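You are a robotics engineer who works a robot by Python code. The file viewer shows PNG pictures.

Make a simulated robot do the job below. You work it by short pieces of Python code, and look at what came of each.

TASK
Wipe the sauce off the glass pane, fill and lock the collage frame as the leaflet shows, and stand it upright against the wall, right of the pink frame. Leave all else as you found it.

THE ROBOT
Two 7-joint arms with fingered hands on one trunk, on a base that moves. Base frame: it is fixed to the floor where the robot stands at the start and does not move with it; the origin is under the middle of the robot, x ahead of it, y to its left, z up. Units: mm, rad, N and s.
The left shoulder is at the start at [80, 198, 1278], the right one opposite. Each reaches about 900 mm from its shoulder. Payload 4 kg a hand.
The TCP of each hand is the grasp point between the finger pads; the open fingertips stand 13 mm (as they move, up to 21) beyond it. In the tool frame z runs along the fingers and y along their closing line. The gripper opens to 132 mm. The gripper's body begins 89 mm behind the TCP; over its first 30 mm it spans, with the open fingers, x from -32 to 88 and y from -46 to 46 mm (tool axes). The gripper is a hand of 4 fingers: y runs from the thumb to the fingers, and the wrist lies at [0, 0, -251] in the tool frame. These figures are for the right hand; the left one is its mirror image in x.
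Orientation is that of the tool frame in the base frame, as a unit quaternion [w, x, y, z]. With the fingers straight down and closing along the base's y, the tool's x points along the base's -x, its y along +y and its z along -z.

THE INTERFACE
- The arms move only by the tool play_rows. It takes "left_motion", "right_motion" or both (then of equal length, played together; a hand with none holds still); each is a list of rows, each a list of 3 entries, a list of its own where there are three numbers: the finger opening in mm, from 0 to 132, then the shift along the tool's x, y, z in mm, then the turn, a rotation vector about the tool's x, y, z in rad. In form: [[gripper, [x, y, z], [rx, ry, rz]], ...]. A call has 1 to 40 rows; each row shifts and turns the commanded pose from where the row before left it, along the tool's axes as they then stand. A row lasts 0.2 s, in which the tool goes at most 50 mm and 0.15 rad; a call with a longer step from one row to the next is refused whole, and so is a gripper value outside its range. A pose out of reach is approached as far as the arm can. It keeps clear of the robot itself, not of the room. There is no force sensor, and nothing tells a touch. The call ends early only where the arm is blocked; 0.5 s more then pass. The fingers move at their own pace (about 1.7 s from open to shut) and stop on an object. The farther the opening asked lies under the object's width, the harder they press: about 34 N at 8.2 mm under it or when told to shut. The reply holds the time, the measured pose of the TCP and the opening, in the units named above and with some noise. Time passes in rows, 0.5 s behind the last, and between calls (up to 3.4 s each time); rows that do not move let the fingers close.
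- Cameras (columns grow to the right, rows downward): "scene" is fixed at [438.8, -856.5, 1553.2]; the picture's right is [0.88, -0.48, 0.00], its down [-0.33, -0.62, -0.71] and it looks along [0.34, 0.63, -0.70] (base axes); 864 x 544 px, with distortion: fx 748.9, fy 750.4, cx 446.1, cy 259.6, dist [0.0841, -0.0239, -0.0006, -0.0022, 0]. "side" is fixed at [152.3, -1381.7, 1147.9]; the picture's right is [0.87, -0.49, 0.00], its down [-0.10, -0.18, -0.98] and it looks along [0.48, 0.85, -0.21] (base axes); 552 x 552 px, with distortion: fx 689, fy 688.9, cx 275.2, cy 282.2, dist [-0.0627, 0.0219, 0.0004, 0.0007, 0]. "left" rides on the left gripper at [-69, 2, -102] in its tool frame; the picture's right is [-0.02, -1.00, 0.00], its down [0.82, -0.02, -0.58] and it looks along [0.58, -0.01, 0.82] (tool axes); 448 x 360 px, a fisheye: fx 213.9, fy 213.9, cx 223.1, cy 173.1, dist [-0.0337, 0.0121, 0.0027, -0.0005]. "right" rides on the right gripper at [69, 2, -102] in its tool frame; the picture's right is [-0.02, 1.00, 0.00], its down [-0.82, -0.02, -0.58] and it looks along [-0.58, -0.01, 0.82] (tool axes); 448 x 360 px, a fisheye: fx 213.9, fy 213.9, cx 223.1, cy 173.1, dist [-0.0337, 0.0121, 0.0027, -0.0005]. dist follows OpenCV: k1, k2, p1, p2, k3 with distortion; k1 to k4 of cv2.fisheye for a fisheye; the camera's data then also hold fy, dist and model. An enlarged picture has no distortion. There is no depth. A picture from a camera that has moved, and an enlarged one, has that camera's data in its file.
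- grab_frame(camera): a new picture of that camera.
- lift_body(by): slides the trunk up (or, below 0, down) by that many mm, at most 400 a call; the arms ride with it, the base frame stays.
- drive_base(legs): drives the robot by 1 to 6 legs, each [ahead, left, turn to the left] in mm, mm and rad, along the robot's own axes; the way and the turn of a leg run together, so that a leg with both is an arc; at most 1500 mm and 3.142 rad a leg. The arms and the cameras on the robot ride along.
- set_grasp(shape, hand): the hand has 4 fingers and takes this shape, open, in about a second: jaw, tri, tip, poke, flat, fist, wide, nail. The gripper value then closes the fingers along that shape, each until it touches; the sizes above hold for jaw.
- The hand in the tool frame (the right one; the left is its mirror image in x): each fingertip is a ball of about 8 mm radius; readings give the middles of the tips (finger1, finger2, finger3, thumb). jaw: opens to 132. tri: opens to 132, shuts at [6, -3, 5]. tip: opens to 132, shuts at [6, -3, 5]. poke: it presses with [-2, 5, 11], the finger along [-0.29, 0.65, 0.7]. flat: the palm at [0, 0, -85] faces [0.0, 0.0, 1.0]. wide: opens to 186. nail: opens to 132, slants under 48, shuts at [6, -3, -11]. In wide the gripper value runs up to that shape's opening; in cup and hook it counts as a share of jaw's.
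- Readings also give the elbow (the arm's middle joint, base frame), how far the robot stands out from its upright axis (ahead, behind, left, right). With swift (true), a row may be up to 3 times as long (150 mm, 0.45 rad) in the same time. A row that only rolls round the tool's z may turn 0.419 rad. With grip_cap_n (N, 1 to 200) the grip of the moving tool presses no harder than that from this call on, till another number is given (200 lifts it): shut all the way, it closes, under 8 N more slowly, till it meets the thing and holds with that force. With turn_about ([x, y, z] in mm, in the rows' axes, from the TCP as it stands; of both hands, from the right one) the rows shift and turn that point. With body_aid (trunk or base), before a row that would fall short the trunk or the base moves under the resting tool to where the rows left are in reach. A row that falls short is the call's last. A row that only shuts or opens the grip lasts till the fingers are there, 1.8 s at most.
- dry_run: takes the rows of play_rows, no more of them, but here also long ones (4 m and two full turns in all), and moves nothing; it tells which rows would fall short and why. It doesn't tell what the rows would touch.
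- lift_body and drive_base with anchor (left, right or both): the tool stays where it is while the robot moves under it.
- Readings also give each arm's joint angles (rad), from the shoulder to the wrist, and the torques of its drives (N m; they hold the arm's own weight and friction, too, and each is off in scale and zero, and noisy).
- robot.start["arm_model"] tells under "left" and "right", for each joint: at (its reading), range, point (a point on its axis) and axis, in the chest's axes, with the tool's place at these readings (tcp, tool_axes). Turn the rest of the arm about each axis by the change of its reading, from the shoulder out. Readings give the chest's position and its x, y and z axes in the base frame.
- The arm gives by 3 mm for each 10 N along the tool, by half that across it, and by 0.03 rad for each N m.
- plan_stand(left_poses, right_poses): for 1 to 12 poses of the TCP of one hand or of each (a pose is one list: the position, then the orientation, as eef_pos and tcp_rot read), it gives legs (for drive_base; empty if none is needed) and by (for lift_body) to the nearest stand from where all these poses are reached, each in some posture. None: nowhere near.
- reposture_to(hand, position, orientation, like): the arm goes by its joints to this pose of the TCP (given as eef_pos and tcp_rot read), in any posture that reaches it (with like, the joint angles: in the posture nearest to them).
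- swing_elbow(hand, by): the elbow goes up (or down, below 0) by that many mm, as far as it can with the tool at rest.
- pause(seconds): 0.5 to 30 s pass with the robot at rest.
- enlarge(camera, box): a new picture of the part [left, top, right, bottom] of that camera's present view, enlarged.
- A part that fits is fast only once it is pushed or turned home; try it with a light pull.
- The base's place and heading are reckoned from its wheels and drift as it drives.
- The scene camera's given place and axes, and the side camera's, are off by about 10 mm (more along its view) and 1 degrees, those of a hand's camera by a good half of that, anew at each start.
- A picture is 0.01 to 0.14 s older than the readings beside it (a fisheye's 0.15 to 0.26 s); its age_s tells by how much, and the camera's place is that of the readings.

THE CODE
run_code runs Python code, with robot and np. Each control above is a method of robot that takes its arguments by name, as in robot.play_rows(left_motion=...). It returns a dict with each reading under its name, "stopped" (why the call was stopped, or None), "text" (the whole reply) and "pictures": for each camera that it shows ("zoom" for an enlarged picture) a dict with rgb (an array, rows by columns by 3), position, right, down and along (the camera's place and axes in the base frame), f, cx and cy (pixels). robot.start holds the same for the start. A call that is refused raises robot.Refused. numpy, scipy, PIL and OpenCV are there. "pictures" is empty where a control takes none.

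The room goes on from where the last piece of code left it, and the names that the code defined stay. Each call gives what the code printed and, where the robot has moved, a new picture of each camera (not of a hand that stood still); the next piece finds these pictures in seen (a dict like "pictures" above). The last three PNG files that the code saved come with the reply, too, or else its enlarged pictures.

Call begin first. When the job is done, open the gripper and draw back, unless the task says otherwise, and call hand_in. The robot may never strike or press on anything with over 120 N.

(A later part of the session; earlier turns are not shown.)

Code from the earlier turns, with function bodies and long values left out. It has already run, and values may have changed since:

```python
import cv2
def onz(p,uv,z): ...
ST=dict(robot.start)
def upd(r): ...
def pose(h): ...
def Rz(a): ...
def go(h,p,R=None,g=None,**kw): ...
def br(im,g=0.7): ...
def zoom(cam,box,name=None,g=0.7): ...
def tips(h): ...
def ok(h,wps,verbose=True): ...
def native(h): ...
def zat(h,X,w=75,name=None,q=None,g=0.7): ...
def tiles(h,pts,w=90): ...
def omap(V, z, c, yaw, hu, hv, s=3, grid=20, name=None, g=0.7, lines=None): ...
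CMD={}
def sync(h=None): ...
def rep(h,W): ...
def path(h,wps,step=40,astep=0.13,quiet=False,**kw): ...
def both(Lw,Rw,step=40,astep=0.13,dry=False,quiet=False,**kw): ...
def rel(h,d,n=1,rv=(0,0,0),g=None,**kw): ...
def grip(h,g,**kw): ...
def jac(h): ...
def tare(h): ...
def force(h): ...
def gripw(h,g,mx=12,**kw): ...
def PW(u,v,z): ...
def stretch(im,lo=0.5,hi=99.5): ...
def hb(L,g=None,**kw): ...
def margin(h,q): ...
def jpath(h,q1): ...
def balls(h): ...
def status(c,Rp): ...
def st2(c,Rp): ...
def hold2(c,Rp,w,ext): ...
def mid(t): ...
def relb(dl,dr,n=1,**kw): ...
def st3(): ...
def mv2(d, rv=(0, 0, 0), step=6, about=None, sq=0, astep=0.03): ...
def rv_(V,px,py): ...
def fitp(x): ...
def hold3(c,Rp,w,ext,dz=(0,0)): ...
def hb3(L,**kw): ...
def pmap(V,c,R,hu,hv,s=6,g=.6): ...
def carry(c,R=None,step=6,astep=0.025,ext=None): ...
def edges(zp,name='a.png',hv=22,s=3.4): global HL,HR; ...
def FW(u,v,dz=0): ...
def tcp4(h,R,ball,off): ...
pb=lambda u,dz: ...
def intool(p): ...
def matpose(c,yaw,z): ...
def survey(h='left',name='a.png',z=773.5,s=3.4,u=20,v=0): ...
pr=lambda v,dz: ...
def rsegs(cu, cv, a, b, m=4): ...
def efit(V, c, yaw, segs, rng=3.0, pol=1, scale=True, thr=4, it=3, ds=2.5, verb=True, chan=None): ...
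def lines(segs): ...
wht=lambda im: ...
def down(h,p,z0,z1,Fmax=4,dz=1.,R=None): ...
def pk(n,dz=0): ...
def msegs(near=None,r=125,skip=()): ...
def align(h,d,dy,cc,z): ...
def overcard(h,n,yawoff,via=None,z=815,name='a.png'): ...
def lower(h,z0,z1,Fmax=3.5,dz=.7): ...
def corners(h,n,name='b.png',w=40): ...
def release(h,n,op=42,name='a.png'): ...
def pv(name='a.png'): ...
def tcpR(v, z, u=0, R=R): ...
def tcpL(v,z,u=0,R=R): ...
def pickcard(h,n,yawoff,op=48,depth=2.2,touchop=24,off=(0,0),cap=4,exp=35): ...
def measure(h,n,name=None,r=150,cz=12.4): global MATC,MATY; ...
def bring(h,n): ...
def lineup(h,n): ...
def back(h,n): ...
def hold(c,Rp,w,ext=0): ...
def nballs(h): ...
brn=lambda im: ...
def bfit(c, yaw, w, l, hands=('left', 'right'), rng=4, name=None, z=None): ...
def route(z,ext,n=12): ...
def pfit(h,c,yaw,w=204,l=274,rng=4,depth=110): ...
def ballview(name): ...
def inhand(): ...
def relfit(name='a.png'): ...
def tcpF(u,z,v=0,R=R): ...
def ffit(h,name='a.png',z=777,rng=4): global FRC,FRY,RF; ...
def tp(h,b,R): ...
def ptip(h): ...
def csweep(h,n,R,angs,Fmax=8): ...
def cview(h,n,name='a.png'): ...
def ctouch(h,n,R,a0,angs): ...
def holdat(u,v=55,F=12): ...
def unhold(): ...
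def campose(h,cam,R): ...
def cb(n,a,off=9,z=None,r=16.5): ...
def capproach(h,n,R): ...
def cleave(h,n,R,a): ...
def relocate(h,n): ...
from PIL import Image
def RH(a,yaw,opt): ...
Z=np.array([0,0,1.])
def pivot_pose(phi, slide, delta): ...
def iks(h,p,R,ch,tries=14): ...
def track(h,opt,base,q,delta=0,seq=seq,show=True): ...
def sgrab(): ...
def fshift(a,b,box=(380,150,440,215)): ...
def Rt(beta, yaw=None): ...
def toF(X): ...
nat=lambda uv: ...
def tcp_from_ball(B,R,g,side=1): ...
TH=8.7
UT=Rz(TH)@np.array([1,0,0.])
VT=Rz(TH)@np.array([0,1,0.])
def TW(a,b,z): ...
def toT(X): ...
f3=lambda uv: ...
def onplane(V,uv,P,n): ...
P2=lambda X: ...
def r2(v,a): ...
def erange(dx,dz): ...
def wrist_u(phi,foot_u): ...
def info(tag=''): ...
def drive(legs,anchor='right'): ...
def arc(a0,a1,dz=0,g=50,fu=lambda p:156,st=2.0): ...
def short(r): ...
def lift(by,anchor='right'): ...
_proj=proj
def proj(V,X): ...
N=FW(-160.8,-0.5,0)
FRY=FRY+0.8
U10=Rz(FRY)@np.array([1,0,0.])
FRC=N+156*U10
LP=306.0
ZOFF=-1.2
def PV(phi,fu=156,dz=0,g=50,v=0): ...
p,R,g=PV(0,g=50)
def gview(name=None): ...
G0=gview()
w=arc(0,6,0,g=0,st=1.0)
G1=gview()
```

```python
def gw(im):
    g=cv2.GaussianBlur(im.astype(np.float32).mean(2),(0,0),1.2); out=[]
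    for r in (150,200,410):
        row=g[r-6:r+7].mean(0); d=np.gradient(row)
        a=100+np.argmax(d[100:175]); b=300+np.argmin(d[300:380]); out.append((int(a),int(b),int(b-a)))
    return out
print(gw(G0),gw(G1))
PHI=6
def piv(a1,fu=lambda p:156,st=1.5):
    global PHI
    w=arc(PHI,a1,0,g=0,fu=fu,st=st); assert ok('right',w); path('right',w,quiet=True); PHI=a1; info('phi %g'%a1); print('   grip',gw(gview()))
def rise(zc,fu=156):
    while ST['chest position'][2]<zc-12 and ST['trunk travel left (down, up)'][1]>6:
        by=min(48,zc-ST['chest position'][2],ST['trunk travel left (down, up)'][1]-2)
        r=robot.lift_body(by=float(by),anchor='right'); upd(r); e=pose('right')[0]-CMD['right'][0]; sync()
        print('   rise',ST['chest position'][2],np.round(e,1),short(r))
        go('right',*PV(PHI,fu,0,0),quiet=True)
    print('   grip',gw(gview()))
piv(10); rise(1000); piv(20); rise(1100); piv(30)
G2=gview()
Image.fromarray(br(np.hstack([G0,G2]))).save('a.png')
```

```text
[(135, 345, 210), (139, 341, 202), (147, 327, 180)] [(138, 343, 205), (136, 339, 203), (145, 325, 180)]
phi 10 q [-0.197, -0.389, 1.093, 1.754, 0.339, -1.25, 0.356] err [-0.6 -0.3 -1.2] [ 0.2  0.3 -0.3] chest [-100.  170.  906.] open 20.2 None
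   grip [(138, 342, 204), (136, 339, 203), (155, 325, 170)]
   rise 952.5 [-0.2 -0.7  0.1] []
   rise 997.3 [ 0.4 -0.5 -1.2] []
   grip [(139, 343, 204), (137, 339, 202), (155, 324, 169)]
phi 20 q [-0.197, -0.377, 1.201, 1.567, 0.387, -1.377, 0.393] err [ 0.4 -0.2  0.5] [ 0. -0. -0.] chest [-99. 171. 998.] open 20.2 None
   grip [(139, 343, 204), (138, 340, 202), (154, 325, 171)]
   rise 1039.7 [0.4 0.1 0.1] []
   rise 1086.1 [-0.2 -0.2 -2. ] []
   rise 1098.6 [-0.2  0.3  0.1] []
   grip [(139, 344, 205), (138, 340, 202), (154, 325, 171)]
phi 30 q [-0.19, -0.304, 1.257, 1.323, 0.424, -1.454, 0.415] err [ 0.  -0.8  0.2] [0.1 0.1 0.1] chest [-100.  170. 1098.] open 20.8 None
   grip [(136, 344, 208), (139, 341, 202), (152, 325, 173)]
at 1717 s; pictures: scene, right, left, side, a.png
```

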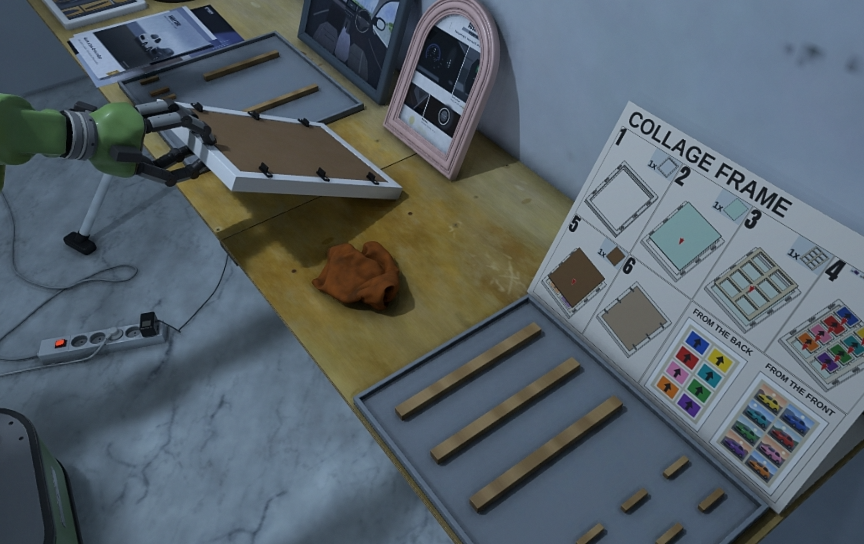

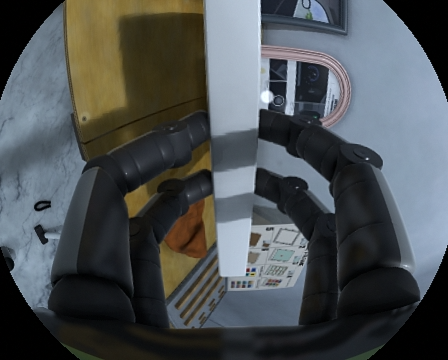

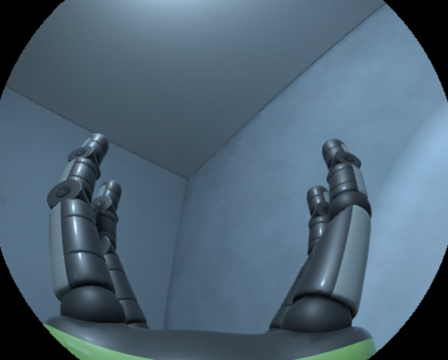

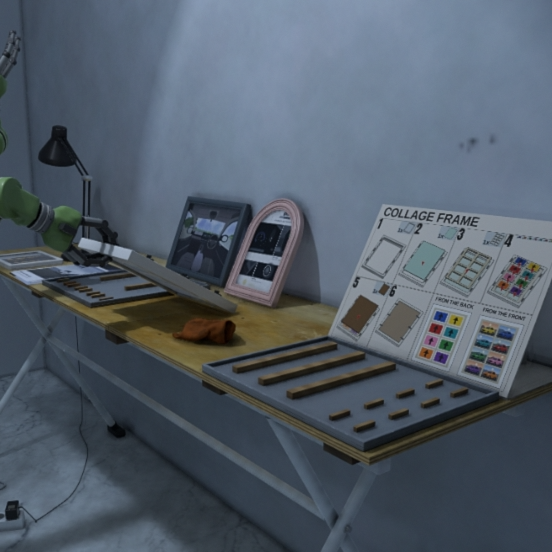

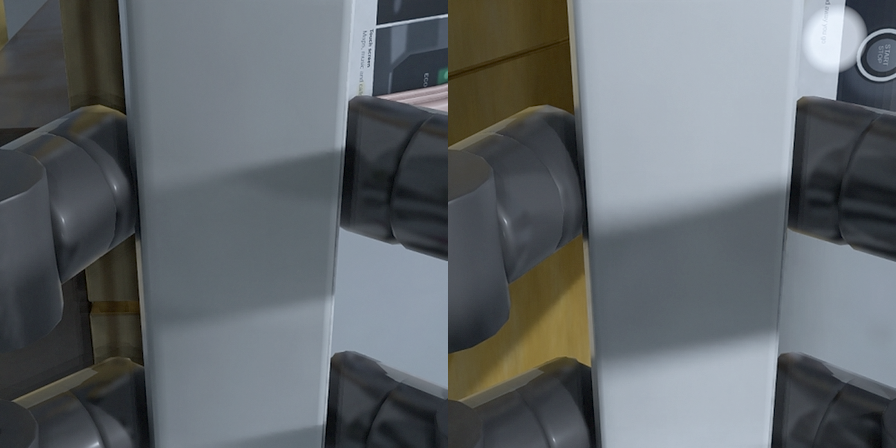

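```python
rise(1200); piv(40); rise(1300); piv(48); rise(1425)
info()
G2=gview()
Image.fromarray(br(np.hstack([G0,G2]))).save('a.png')
zoom('side',(40,170,280,370),'b.png');
```

```text
rise 1142.6 [-0.4 -1.4 -0.7] []
   rise 1187.1 [0.6 0.7 0.9] []
   rise 1198.4 [-0.2  0.3 -0. ] []
   grip [(134, 344, 210), (137, 340, 203), (150, 323, 173)]
phi 40 q [-0.194, -0.148, 1.243, 1.028, 0.429, -1.48, 0.429] err [ 0.4 -0.2 -0.7] [ 0.1  0.  -0. ] chest [ -99.  170. 1198.] open 19.9 None
   grip [(134, 343, 209), (137, 339, 202), (144, 323, 179)]
   rise 1244.0 [-0.8 -0.  -0.5] []
   rise 1288.5 [ 0.4  0.  -0.5] []
   grip [(135, 343, 208), (138, 339, 201), (144, 323, 179)]
phi 48 q [-0.197, 0.056, 1.143, 0.754, 0.408, -1.445, 0.421] err [-0.2  0.   1. ] [-0.1  0.1 -0.1] chest [ -98.  170. 1289.] open 19.9 None
   grip [(136, 345, 209), (138, 340, 202), (144, 323, 179)]
   rise 1332.1 [-0.5 -0.2  0.5] []
   rise 1378.2 [ 1.9  0.5 -1.5] []
   rise 1419.5 [0.6 0.7 0.3] []
   grip [(136, 344, 208), (138, 340, 202), (143, 322, 179)]
 q [-0.192, 0.031, 0.972, 0.628, 0.29, -1.047, 0.272] err [-1.  -0.6 -0.6] [0.1 0.  0.2] chest [ -97.  169. 1419.] open 20.3 None
at 1738 s; pictures: scene, right, left, side, a.png, b.png
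```

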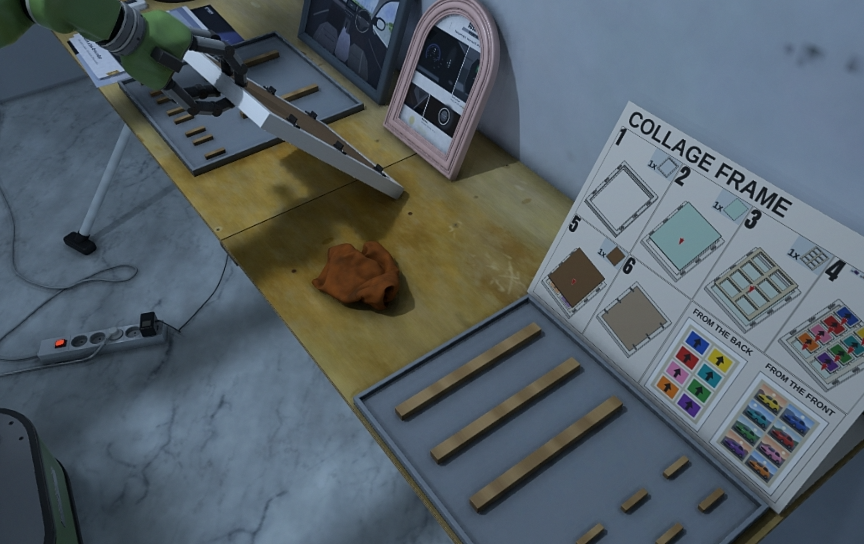

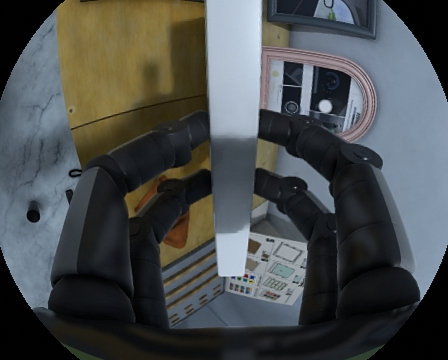

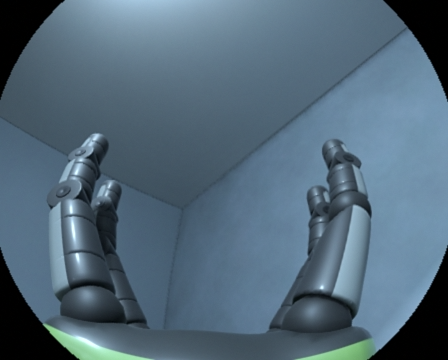

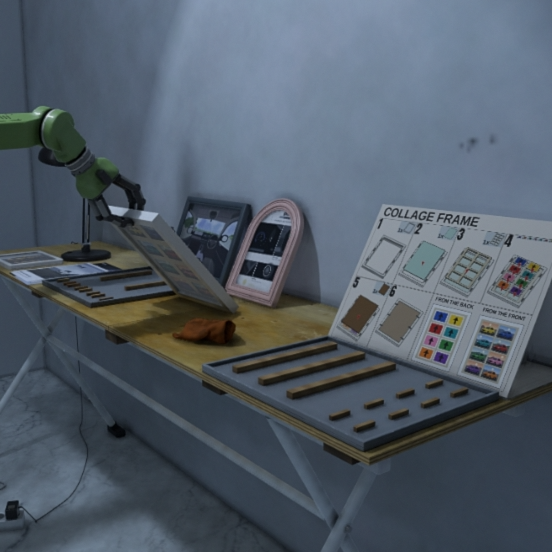

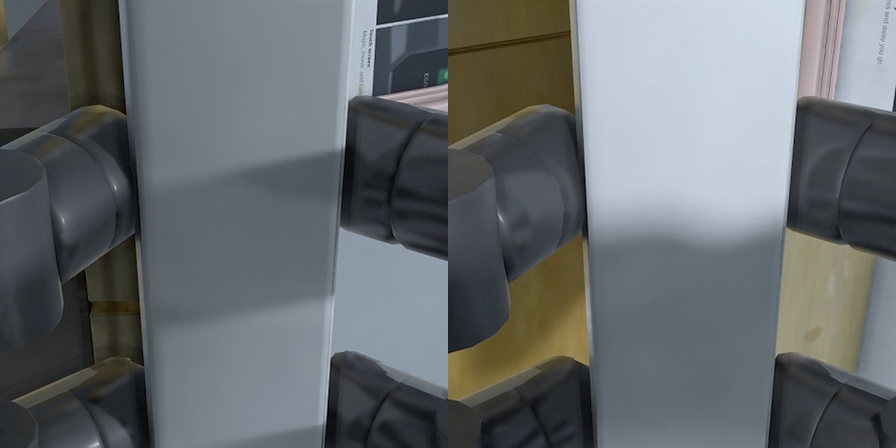

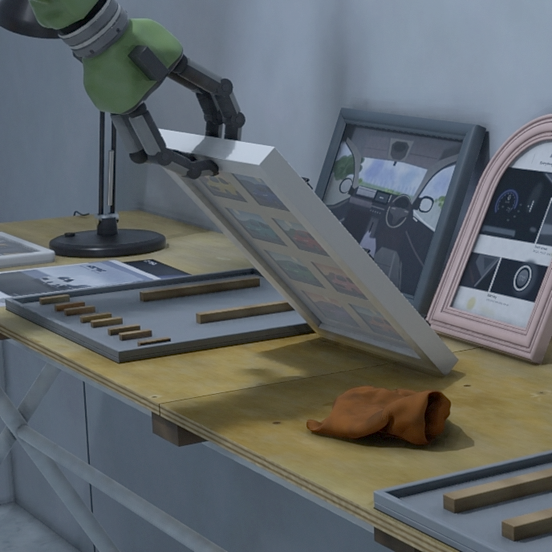

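```python
def adrive(dist,fu=156,chunk=60):
    done=0
    while done<dist-3:
        s=min(chunk,dist-done); x0=np.array(ST['robot x, y, heading'][:2])
        hd=np.degrees(ST['robot x, y, heading'][2]); d=Rz(-hd)@(s*U10)
        r=robot.drive_base(legs=[[float(d[0]),float(d[1]),0.]],anchor='right'); upd(r); e=pose('right')[0]-CMD['right'][0]; sync()
        mv=np.linalg.norm(np.array(ST['robot x, y, heading'][:2])-x0); done+=mv
        print('   drive',ST['robot x, y, heading'],np.round(e,1),short(r))
        go('right',*PV(PHI,fu,0,0),quiet=True)
        if mv<10: break
    print('   grip',gw(gview()))
adrive(120); piv(62); adrive(120); info()
G2=gview()
Image.fromarray(br(np.hstack([G0,G2]))).save('a.png')
zoom('side',(40,150,280,370),'b.png');
```

```text
drive [-41.1, 184.3, -0.005] [0.9 0.1 2. ] []
   drive [14.0, 191.4, -0.002] [-0.1  0.4 -1.5] []
   grip [(136, 344, 208), (138, 340, 202), (144, 322, 178)]
phi 62 q [-0.197, -0.033, 1.206, 0.592, 0.438, -1.513, 0.447] err [-0.1 -0.9  0. ] [ 0.   0.1 -0.1] chest [  17.  193. 1426.] open 20.0 None
   grip [(136, 345, 209), (139, 340, 201), (149, 322, 173)]
   drive [75.7, 203.4, 0.001] [0.5 0.3 2.3] []
   drive [129.8, 219.4, 0.002] [-0.   1.8  0.3] []
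   grip [(137, 345, 208), (139, 341, 202), (149, 322, 173)]
 q [-0.197, -0.653, 1.491, 0.984, 0.473, -1.59, 0.471] err [0.  0.3 0.3] [ 0.  -0.1  0.1] chest [ 132.  214. 1426.] open 20.2 None
at 1749 s; pictures: scene, right, left, side, a.png, b.png
```

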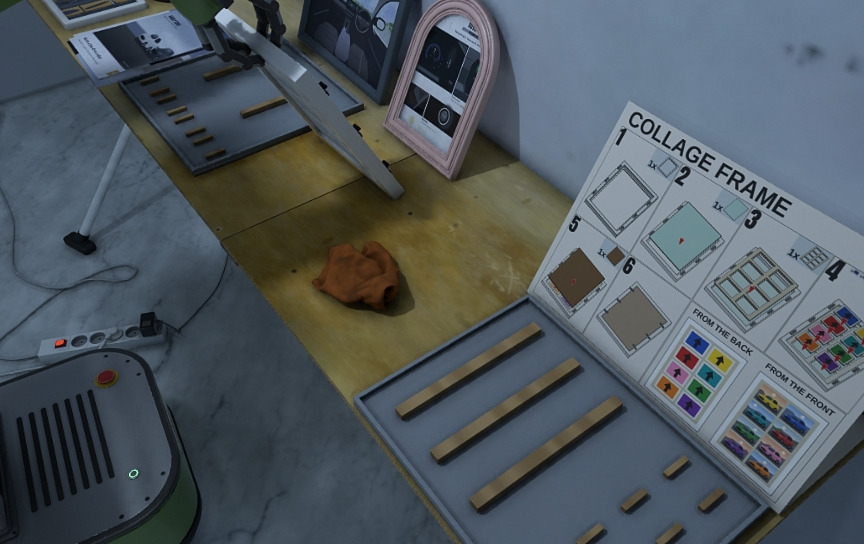

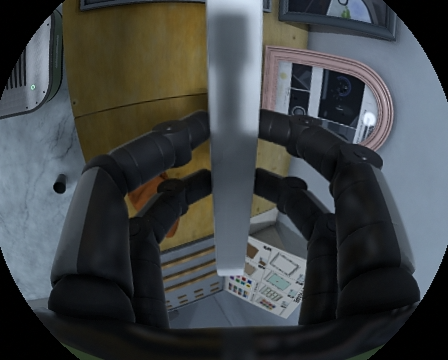

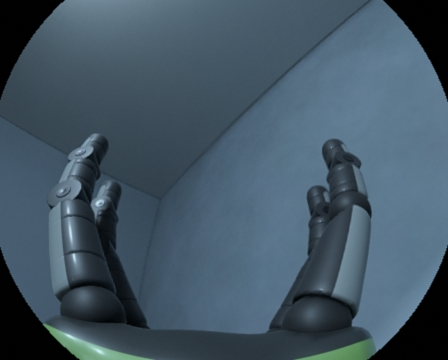

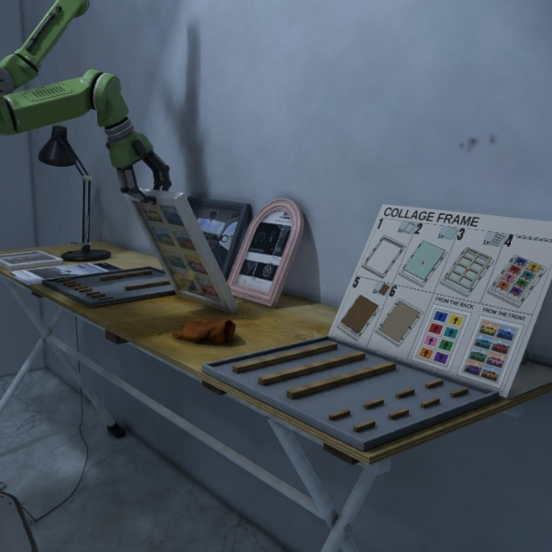

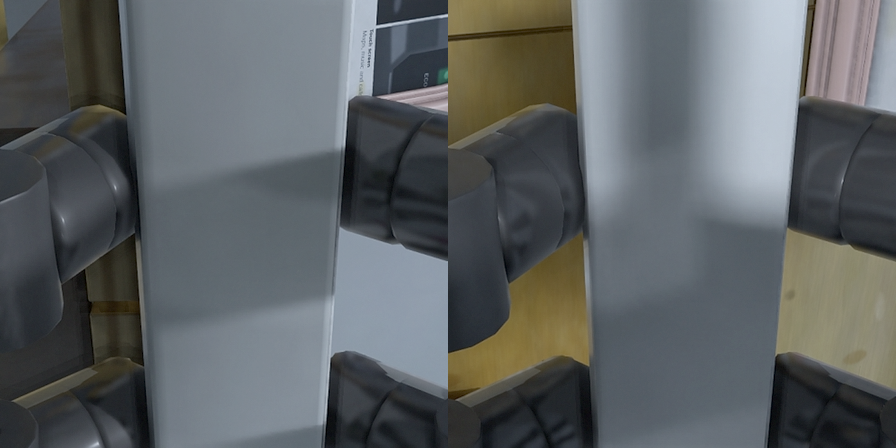

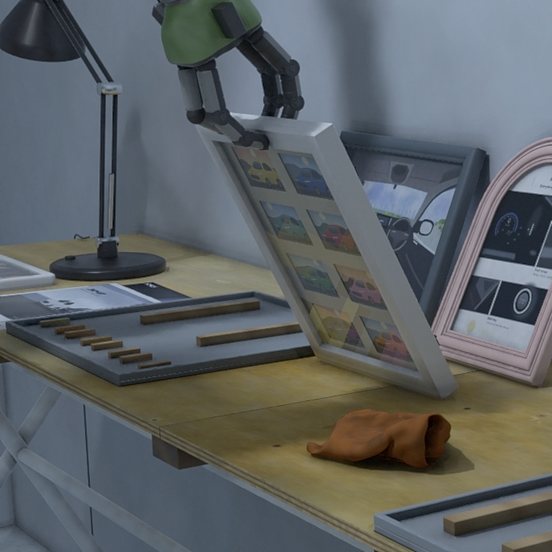

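```python
fu=lambda p: 156-36*np.clip((p-62)/14,0,1)
piv(76,fu,st=1.0); piv(84,fu,st=1.0); piv(90,fu,st=1.0)
rel('right',[0,0,0],2); info(); print(ST['right_fingertips'])
G2=gview()
Image.fromarray(br(np.hstack([G0,G2]))).save('a.png')
zoom('side',(90,150,290,350),'b.png');
```

```text
phi 76 q [-0.197, -0.187, 1.473, 0.565, 0.644, -1.965, 0.646] err [ 0.3 -0.9 -0.7] [0.  0.1 0. ] chest [ 135.  214. 1420.] open 20.2 None
   grip [(134, 342, 208), (136, 337, 201), (148, 321, 173)]
phi 84 q [-0.201, 0.257, 1.232, 0.284, 0.686, -2.054, 0.698] err [-0.3 -1.6  0.2] [-0.4  0.1 -0.1] chest [ 136.  214. 1420.] open 20.2 None
   grip [(128, 342, 214), (137, 339, 202), (149, 321, 172)]
phi 90 q [-0.201, 0.639, 0.883, 0.171, 0.71, -2.093, 0.714] err [-0.2 -1.3 -1. ] [-0.2  0.2  0.2] chest [ 137.  214. 1414.] open 20.2 None
   grip [(136, 343, 207), (138, 339, 201), (149, 321, 172)]
 q [-0.199, 0.635, 0.885, 0.175, 0.709, -2.091, 0.714] err [-0.4 -1.1 -0.8] [-0.2 -0.   0.1] chest [ 136.  214. 1414.] open 20.2 None
[[17.6, 17.8, 4.8], [-18.0, 18.5, 3.3], [-17.9, -15.3, 4.3], [18.5, -13.7, 4.4]]
at 1757 s; pictures: scene, right, side, a.png, b.png
```

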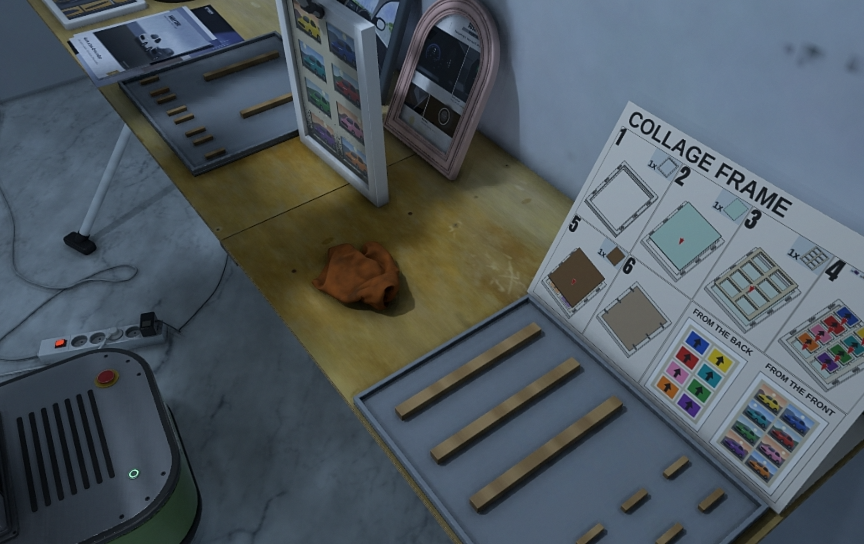

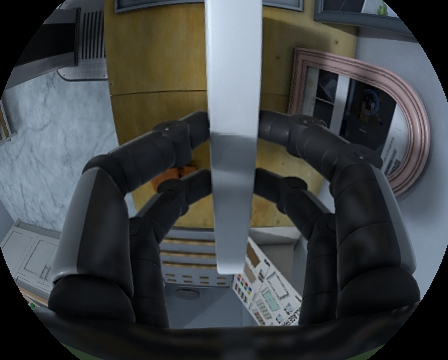

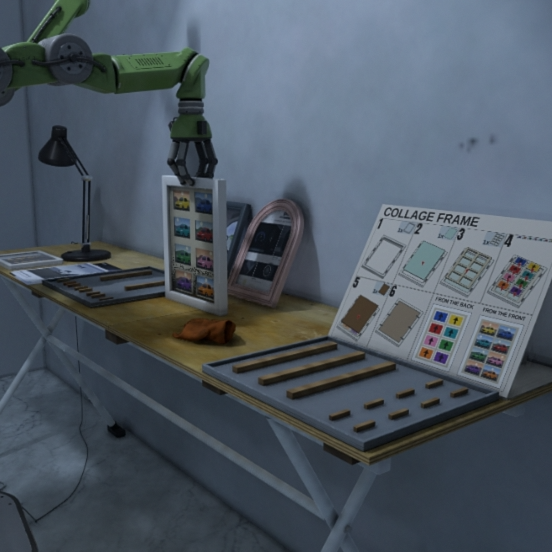

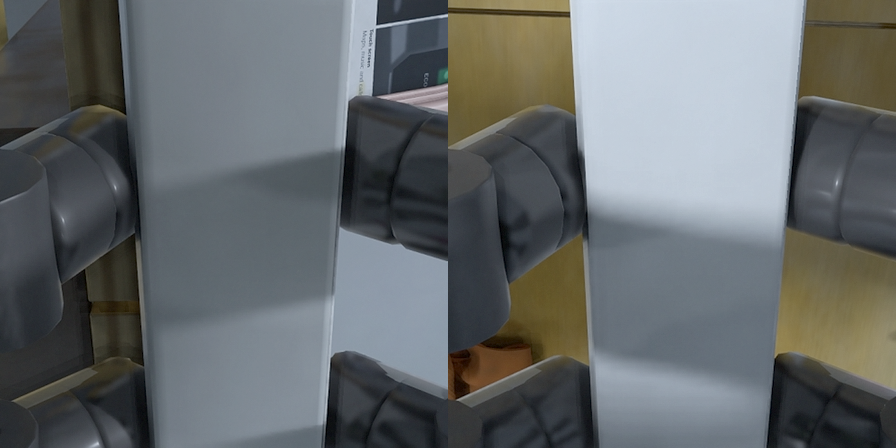

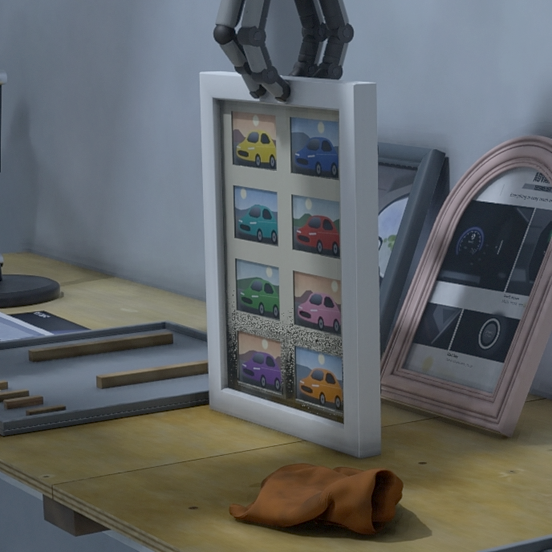

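```python
zoom('side',(155,235,245,325),'a.png'); zoom('scene',(270,90,410,210),'b.png'); zoom('scene',(260,0,400,110),'c.png');
```

```text
at 1757 s; pictures: a.png, b.png, c.png
```

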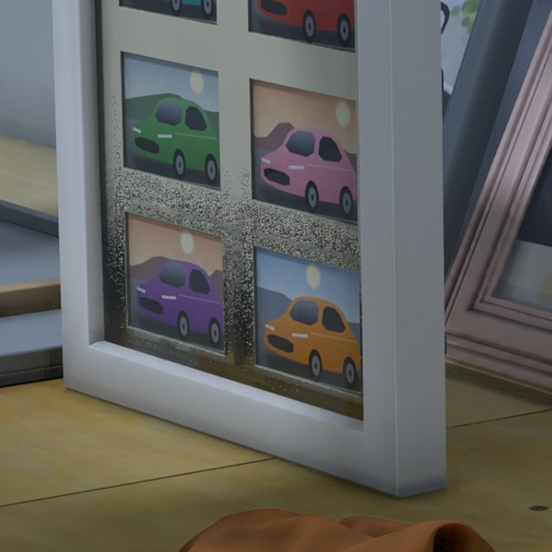

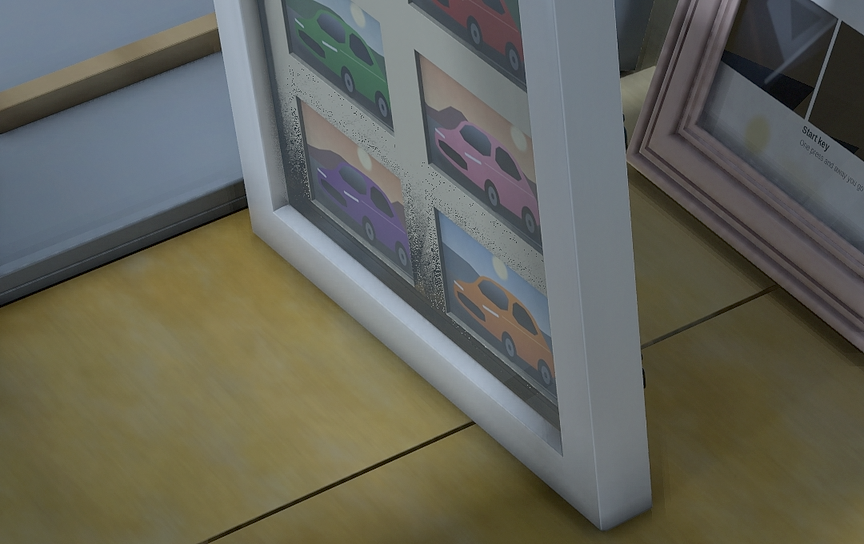

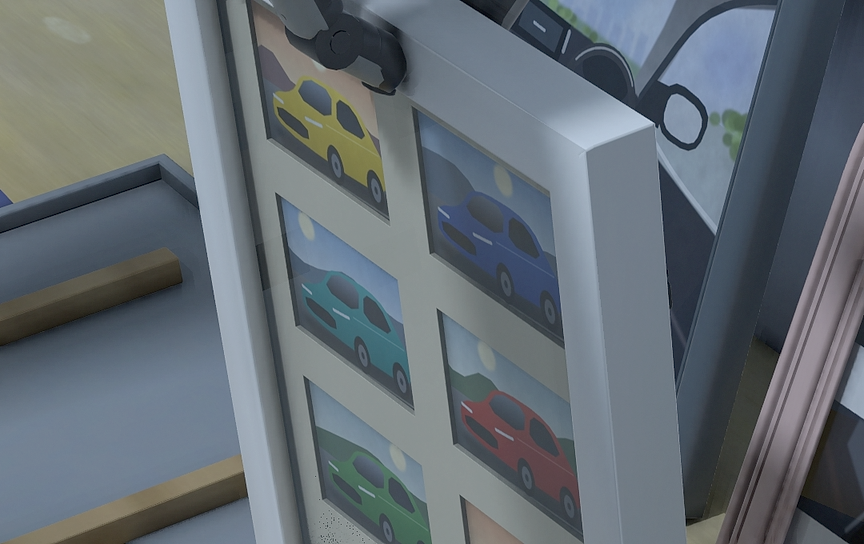

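```python
p,R=CMD['left']
w=[(p+np.array([-70,0,0.]),R,30)]
print(ok('left',w)); path('left',w); print(ST['left_joint angles'])
adrive(55,fu=120)
pS=CMD['right'][0].copy(); RS=CMD['right'][1].copy()
tare('right')
w=[(pS+12*Z,RS,0)]
print(ok('right',w))
path('right',w,step=3); info(); print(force('right'),gw(gview()))
def corner():
    im=robot.enlarge(camera='right',box=[200.,240.,260.,300.])['pictures']; return list(im.values())[0]['rgb']
C1=corner()
upd(robot.pause(seconds=3.0)); info(); print(force('right'),gw(gview()))
C2=corner()
Image.fromarray(br(np.hstack([C1,C2]))).save('a.png')
zoom('side',(90,150,290,350),'b.png');
```

```text
True
left at [ 544.9  517.5 1736. ] err [-2.4  0.4 -1.1] rot [-0.06  0.1  -0.01] open 44.6
[0.126, -0.25, 1.663, 1.196, 0.419, 0.581, -0.049]
   drive [184.0, 224.2, -0.006] [-0.5 -1.  -0.7] []
   grip [(136, 343, 207), (138, 338, 200), (149, 321, 172)]
True
right at [ 781.7  129.2 1068.1] err [-0.03 -0.89  0.95] rot [ 0.29 -0.01  0.17] open 19.4
 q [-0.202, 0.305, 1.316, 0.175, 0.806, -2.244, 0.808] err [-0.  -0.6  0.6] [ 0.2 -0.   0.1] chest [ 190.  224. 1404.] open 19.4 None
[-1.78  0.72 -2.5 ] [(135, 341, 206), (138, 337, 199), (148, 321, 173)]
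 q [-0.202, 0.305, 1.316, 0.175, 0.805, -2.244, 0.808] err [ 0.3 -0.6  0.4] [ 0.2 -0.   0.1] chest [ 190.  224. 1404.] open 19.4 None
[-1.35  0.54 -3.31] [(135, 341, 206), (138, 337, 199), (149, 321, 172)]
at 1766 s; pictures: scene, right, left, side, a.png, b.png
```

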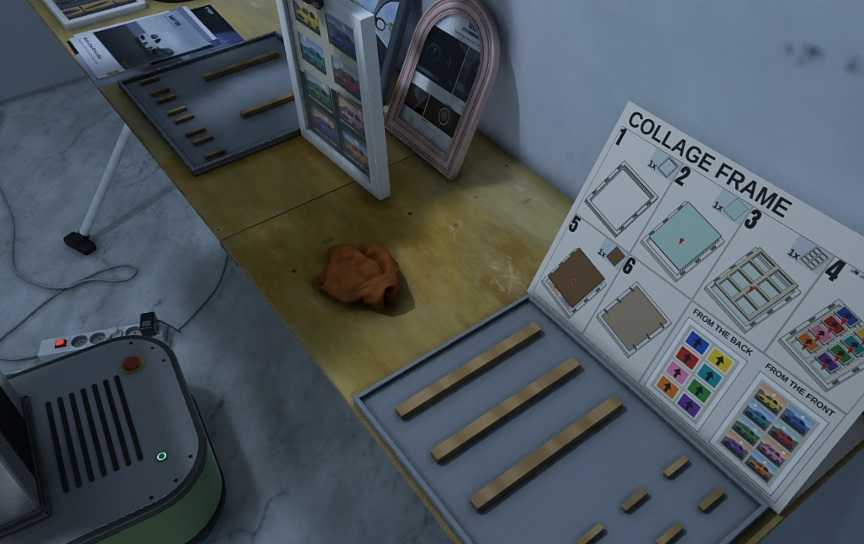

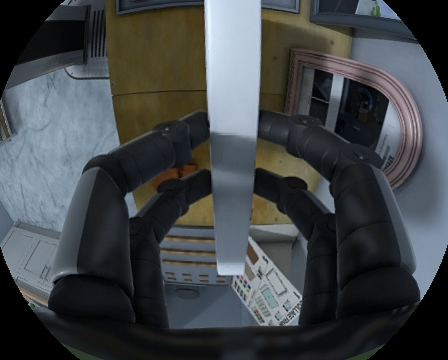

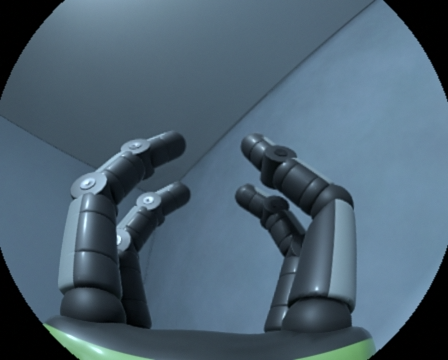

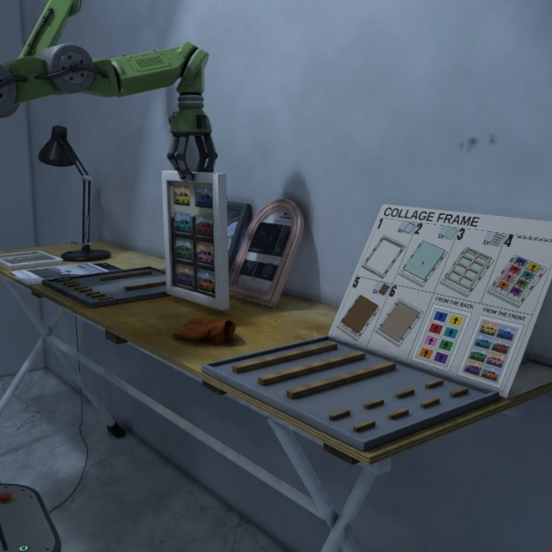

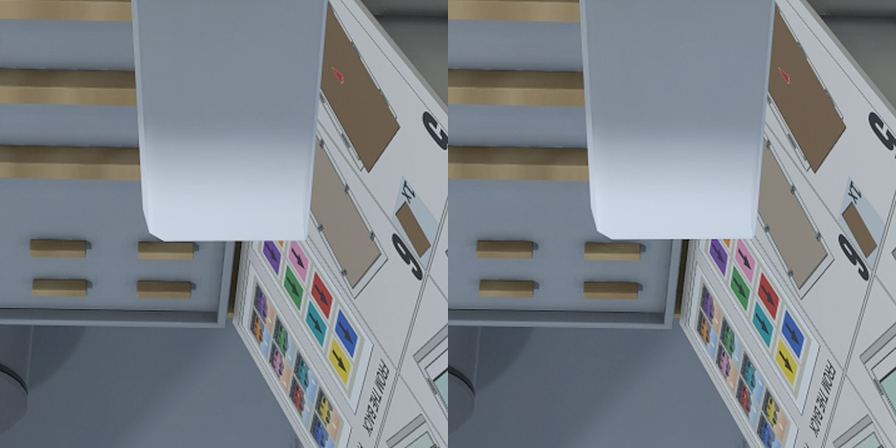

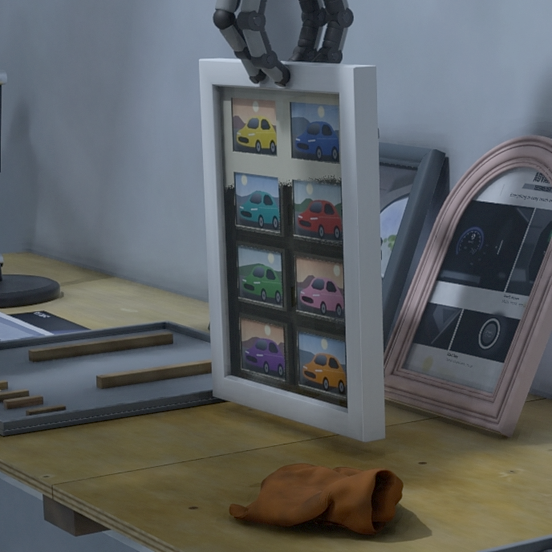

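```python
def crow(im):
    g=cv2.GaussianBlur(im.astype(np.float32).mean(2),(0,0),1.2); col=g[:,190:280].mean(1); d=np.gradient(col)
    i=150+np.argmin(d[150:300]); a,b,c=d[i-1:i+2]; return round(float(i+0.5*(a-c)/(a-2*b+c)),1)
print(crow(C1),crow(C2),crow(corner()))
t0=ST['time_s']; ZS=pS[2]
p0=CMD['right'][0].copy(); print(toT(p0))
hd=np.degrees(ST['robot x, y, heading'][2]); d=Rz(-hd)@(-165*VT+15*UT)
upd(robot.drive_base(legs=[[float(d[0]),float(d[1]),0.]])); sync()
print(toT(pose('right')[0]),ST['robot x, y, heading'],crow(corner()),ST['stopped'])
RW=RH(90,8.3,1)
w=[(TW(810,-240,ZS+12),RW,0)]
assert ok('right',w)
path('right',w,step=12,astep=0.02); print(crow(corner()))
go('right',TW(810,-240,ZS),RW,0,step=3); rel('right',[0,0,0],1); info(); print(crow(corner()),gw(gview()),ST['time_s']-t0)
VG=native('right')
Image.fromarray(br(VG['rgb'])).resize((1344,1080),Image.LANCZOS).save('a.png')
```

```text
240.3 238.6 238.6
[ 792.4   10.1 1067.5]
[ 809.6 -162.4 1066.2] [228.0, 57.3, -0.004] 238.8 None
right at [ 835.6 -112.3 1069.5] err [-1.38  2.42  2.35] rot [-0.22 -0.26  0.3 ] open 19.4
240.9
right at [ 836.1 -113.1 1055.6] err [-0.88  1.62  0.45] rot [-0.16 -0.01  0.05] open 19.4
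 q [-0.052, 0.318, 1.251, 0.225, 0.805, -2.248, 0.71] err [-0.6  0.7  0.2] [0. 0. 0.] chest [ 232.   60. 1400.] open 19.4 None
235.5 [(128, 341, 213), (138, 337, 199), (143, 321, 178)] 5.400000000000091
at 1771 s; pictures: scene, right, left, side, a.png
```

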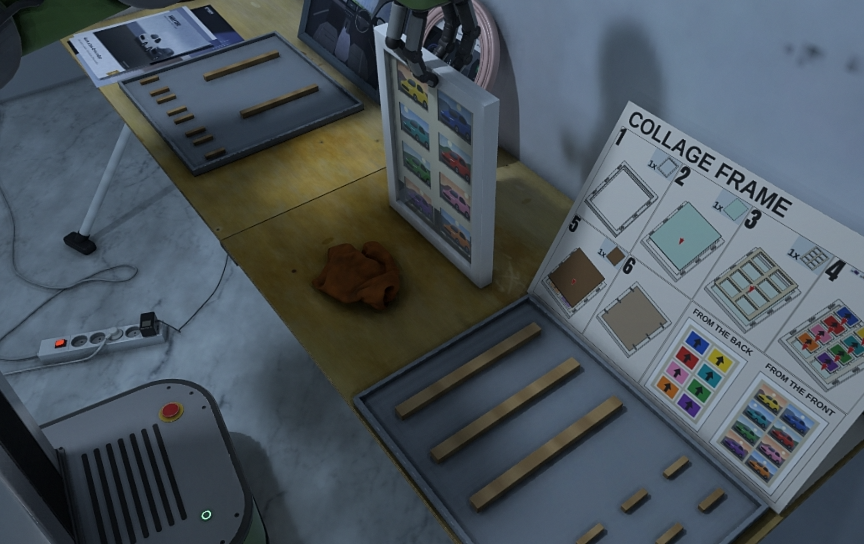

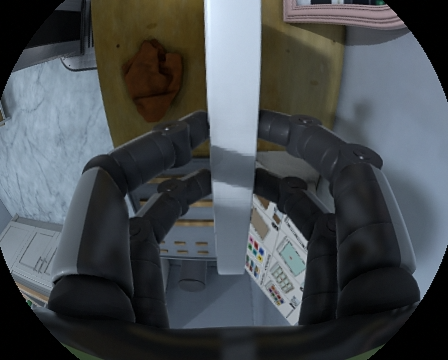

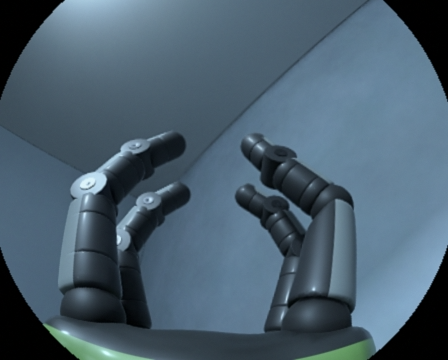

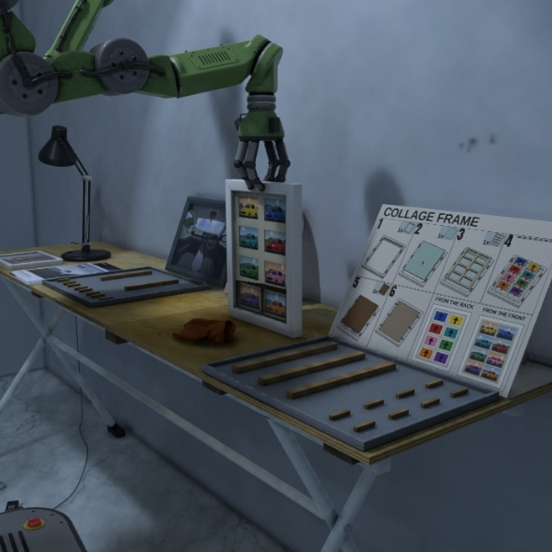

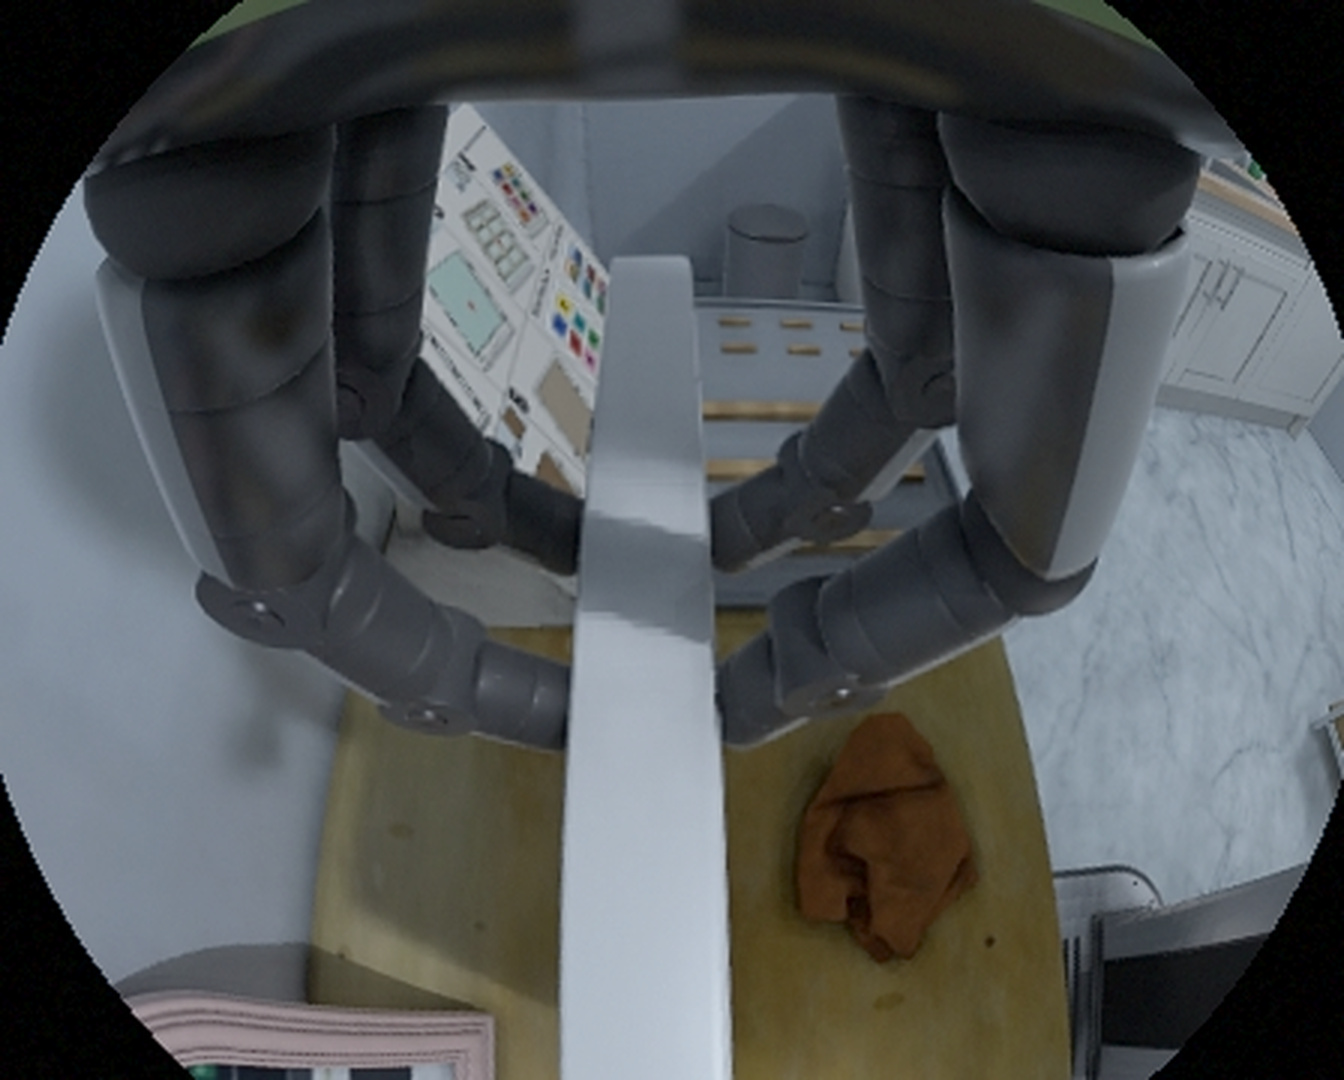

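```python
REF={'knot3':(924.5,-183.2),'knot4':(983.8,-243.3),'knot5':(1021.8,-152.4),'pinkR':(914.4,-125)}
obs={'knot3':((480,927),751),'knot4':((400,831),751),'knot5':((344,955),751),'pinkR':((494,1015),757)}
for k,(uv,z) in obs.items():
    X=toT(onz(VG,f3(uv),z)); print(k,X,np.round(X[:2]-REF[k],1))
for name,uv,z in [('back',(310,1000),751),('back',(318,870),751),('back',(345,700),751),('leaf',(490,630),753),('leaf',(570,626),753),('tray',(725,610),751),('near',(1062,950),751),('near',(1005,640),751),('near',(1050,830),751)]:
    print(name,toT(onz(VG,f3(uv),z)))
ztop=ZS+6
for uv in [(612,257),(690,257),(561,900),(728,900)]:
    print('top',toT(onz(VG,f3(uv),ztop)))
TG=tiles('right',[TW(950,-130,751),TW(1020,-150,751),TW(950,-220,751),TW(1030,-240,751),TW(1030,-320,751),TW(900,-390,751)],w=70)
_=omap(TG,751,TW(960,-260,751),TH,110,170,s=3,grid=20,name='a.png',g=0.6)
```

```text
knot3 [ 927.5 -184.9  751. ] [ 3.  -1.7]
knot4 [ 986.7 -245.1  751. ] [ 2.9 -1.8]
knot5 [1023.  -152.7  751. ] [ 1.2 -0.3]
pinkR [ 916.6 -127.4  757. ] [ 2.2 -2.4]
back [1048.7 -115.   751. ]
back [1048.2 -209.7  751. ]
back [1045.  -339.3  751. ]
leaf [ 934.  -397.5  753. ]
leaf [ 874.2 -399.9  753. ]
tray [ 761.5 -410.6  751. ]
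near [ 546.6 -127.9  751. ]
near [ 541.3 -371.1  751. ]
near [ 541.4 -217.1  751. ]
top [ 820.3 -357.4 1061.2]
top [ 796.6 -356.  1061.2]
top [ 824.1 -186.2 1061.2]
top [ 800.  -185.7 1061.2]
at 1771 s; pictures: a.png
```

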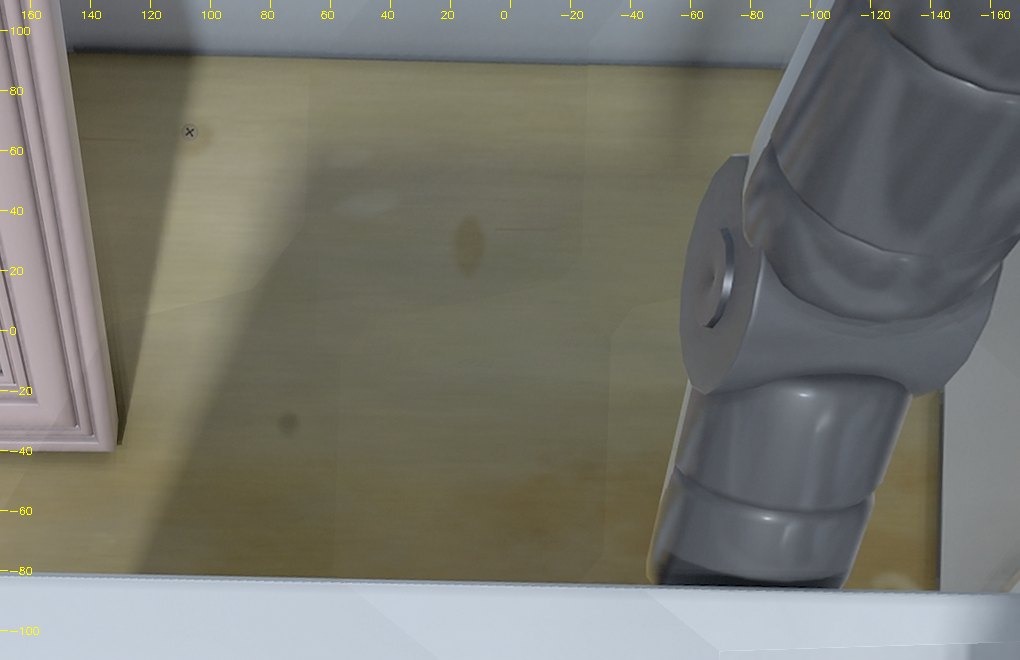

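```python
go('right',TW(810,-240,ZS+12),RW,0,step=4,quiet=True)
go('right',TW(810,-266,ZS+12),RW,0,step=6,quiet=True)
hd=np.degrees(ST['robot x, y, heading'][2]); d=Rz(-hd)@(55*UT)
upd(robot.drive_base(legs=[[float(d[0]),float(d[1]),0.]])); sync()
print(toT(pose('right')[0]),ST['robot x, y, heading'],crow(corner()),ST['stopped'])
go('right',TW(865,-266,ZS+12),RW,0,step=4,quiet=True)
go('right',TW(865,-266,ZS),RW,0,step=3); rel('right',[0,0,0],1); info(); print(crow(corner()))
VG=native('right')
TG=tiles('right',[TW(950,-130,751),TW(1020,-150,751),TW(950,-220,751),TW(1030,-240,751),TW(1030,-320,751),TW(950,-390,751),TW(1030,-390,751)],w=70)
_=omap(TG,751,TW(960,-260,751),TH,110,170,s=3,grid=20,name='a.png',g=0.6)
zoom('scene',(440,150,620,330),'b.png');
```

```text
[ 871.4 -266.  1063.1] [280.5, 69.1, -0.001] 239.4 None
right at [ 894.7 -132.3 1057. ] err [-0.58 -0.2   1.85] rot [-0.15 -0.17  0.14] open 19.8
 q [0.0, 0.321, 1.25, 0.225, 0.803, -2.244, 0.654] err [-0.9 -0.1  2. ] [-0.  -0.   0.1] chest [ 289.   67. 1400.] open 19.8 None
238.5
at 1778 s; pictures: scene, right, left, side, a.png, b.png
```

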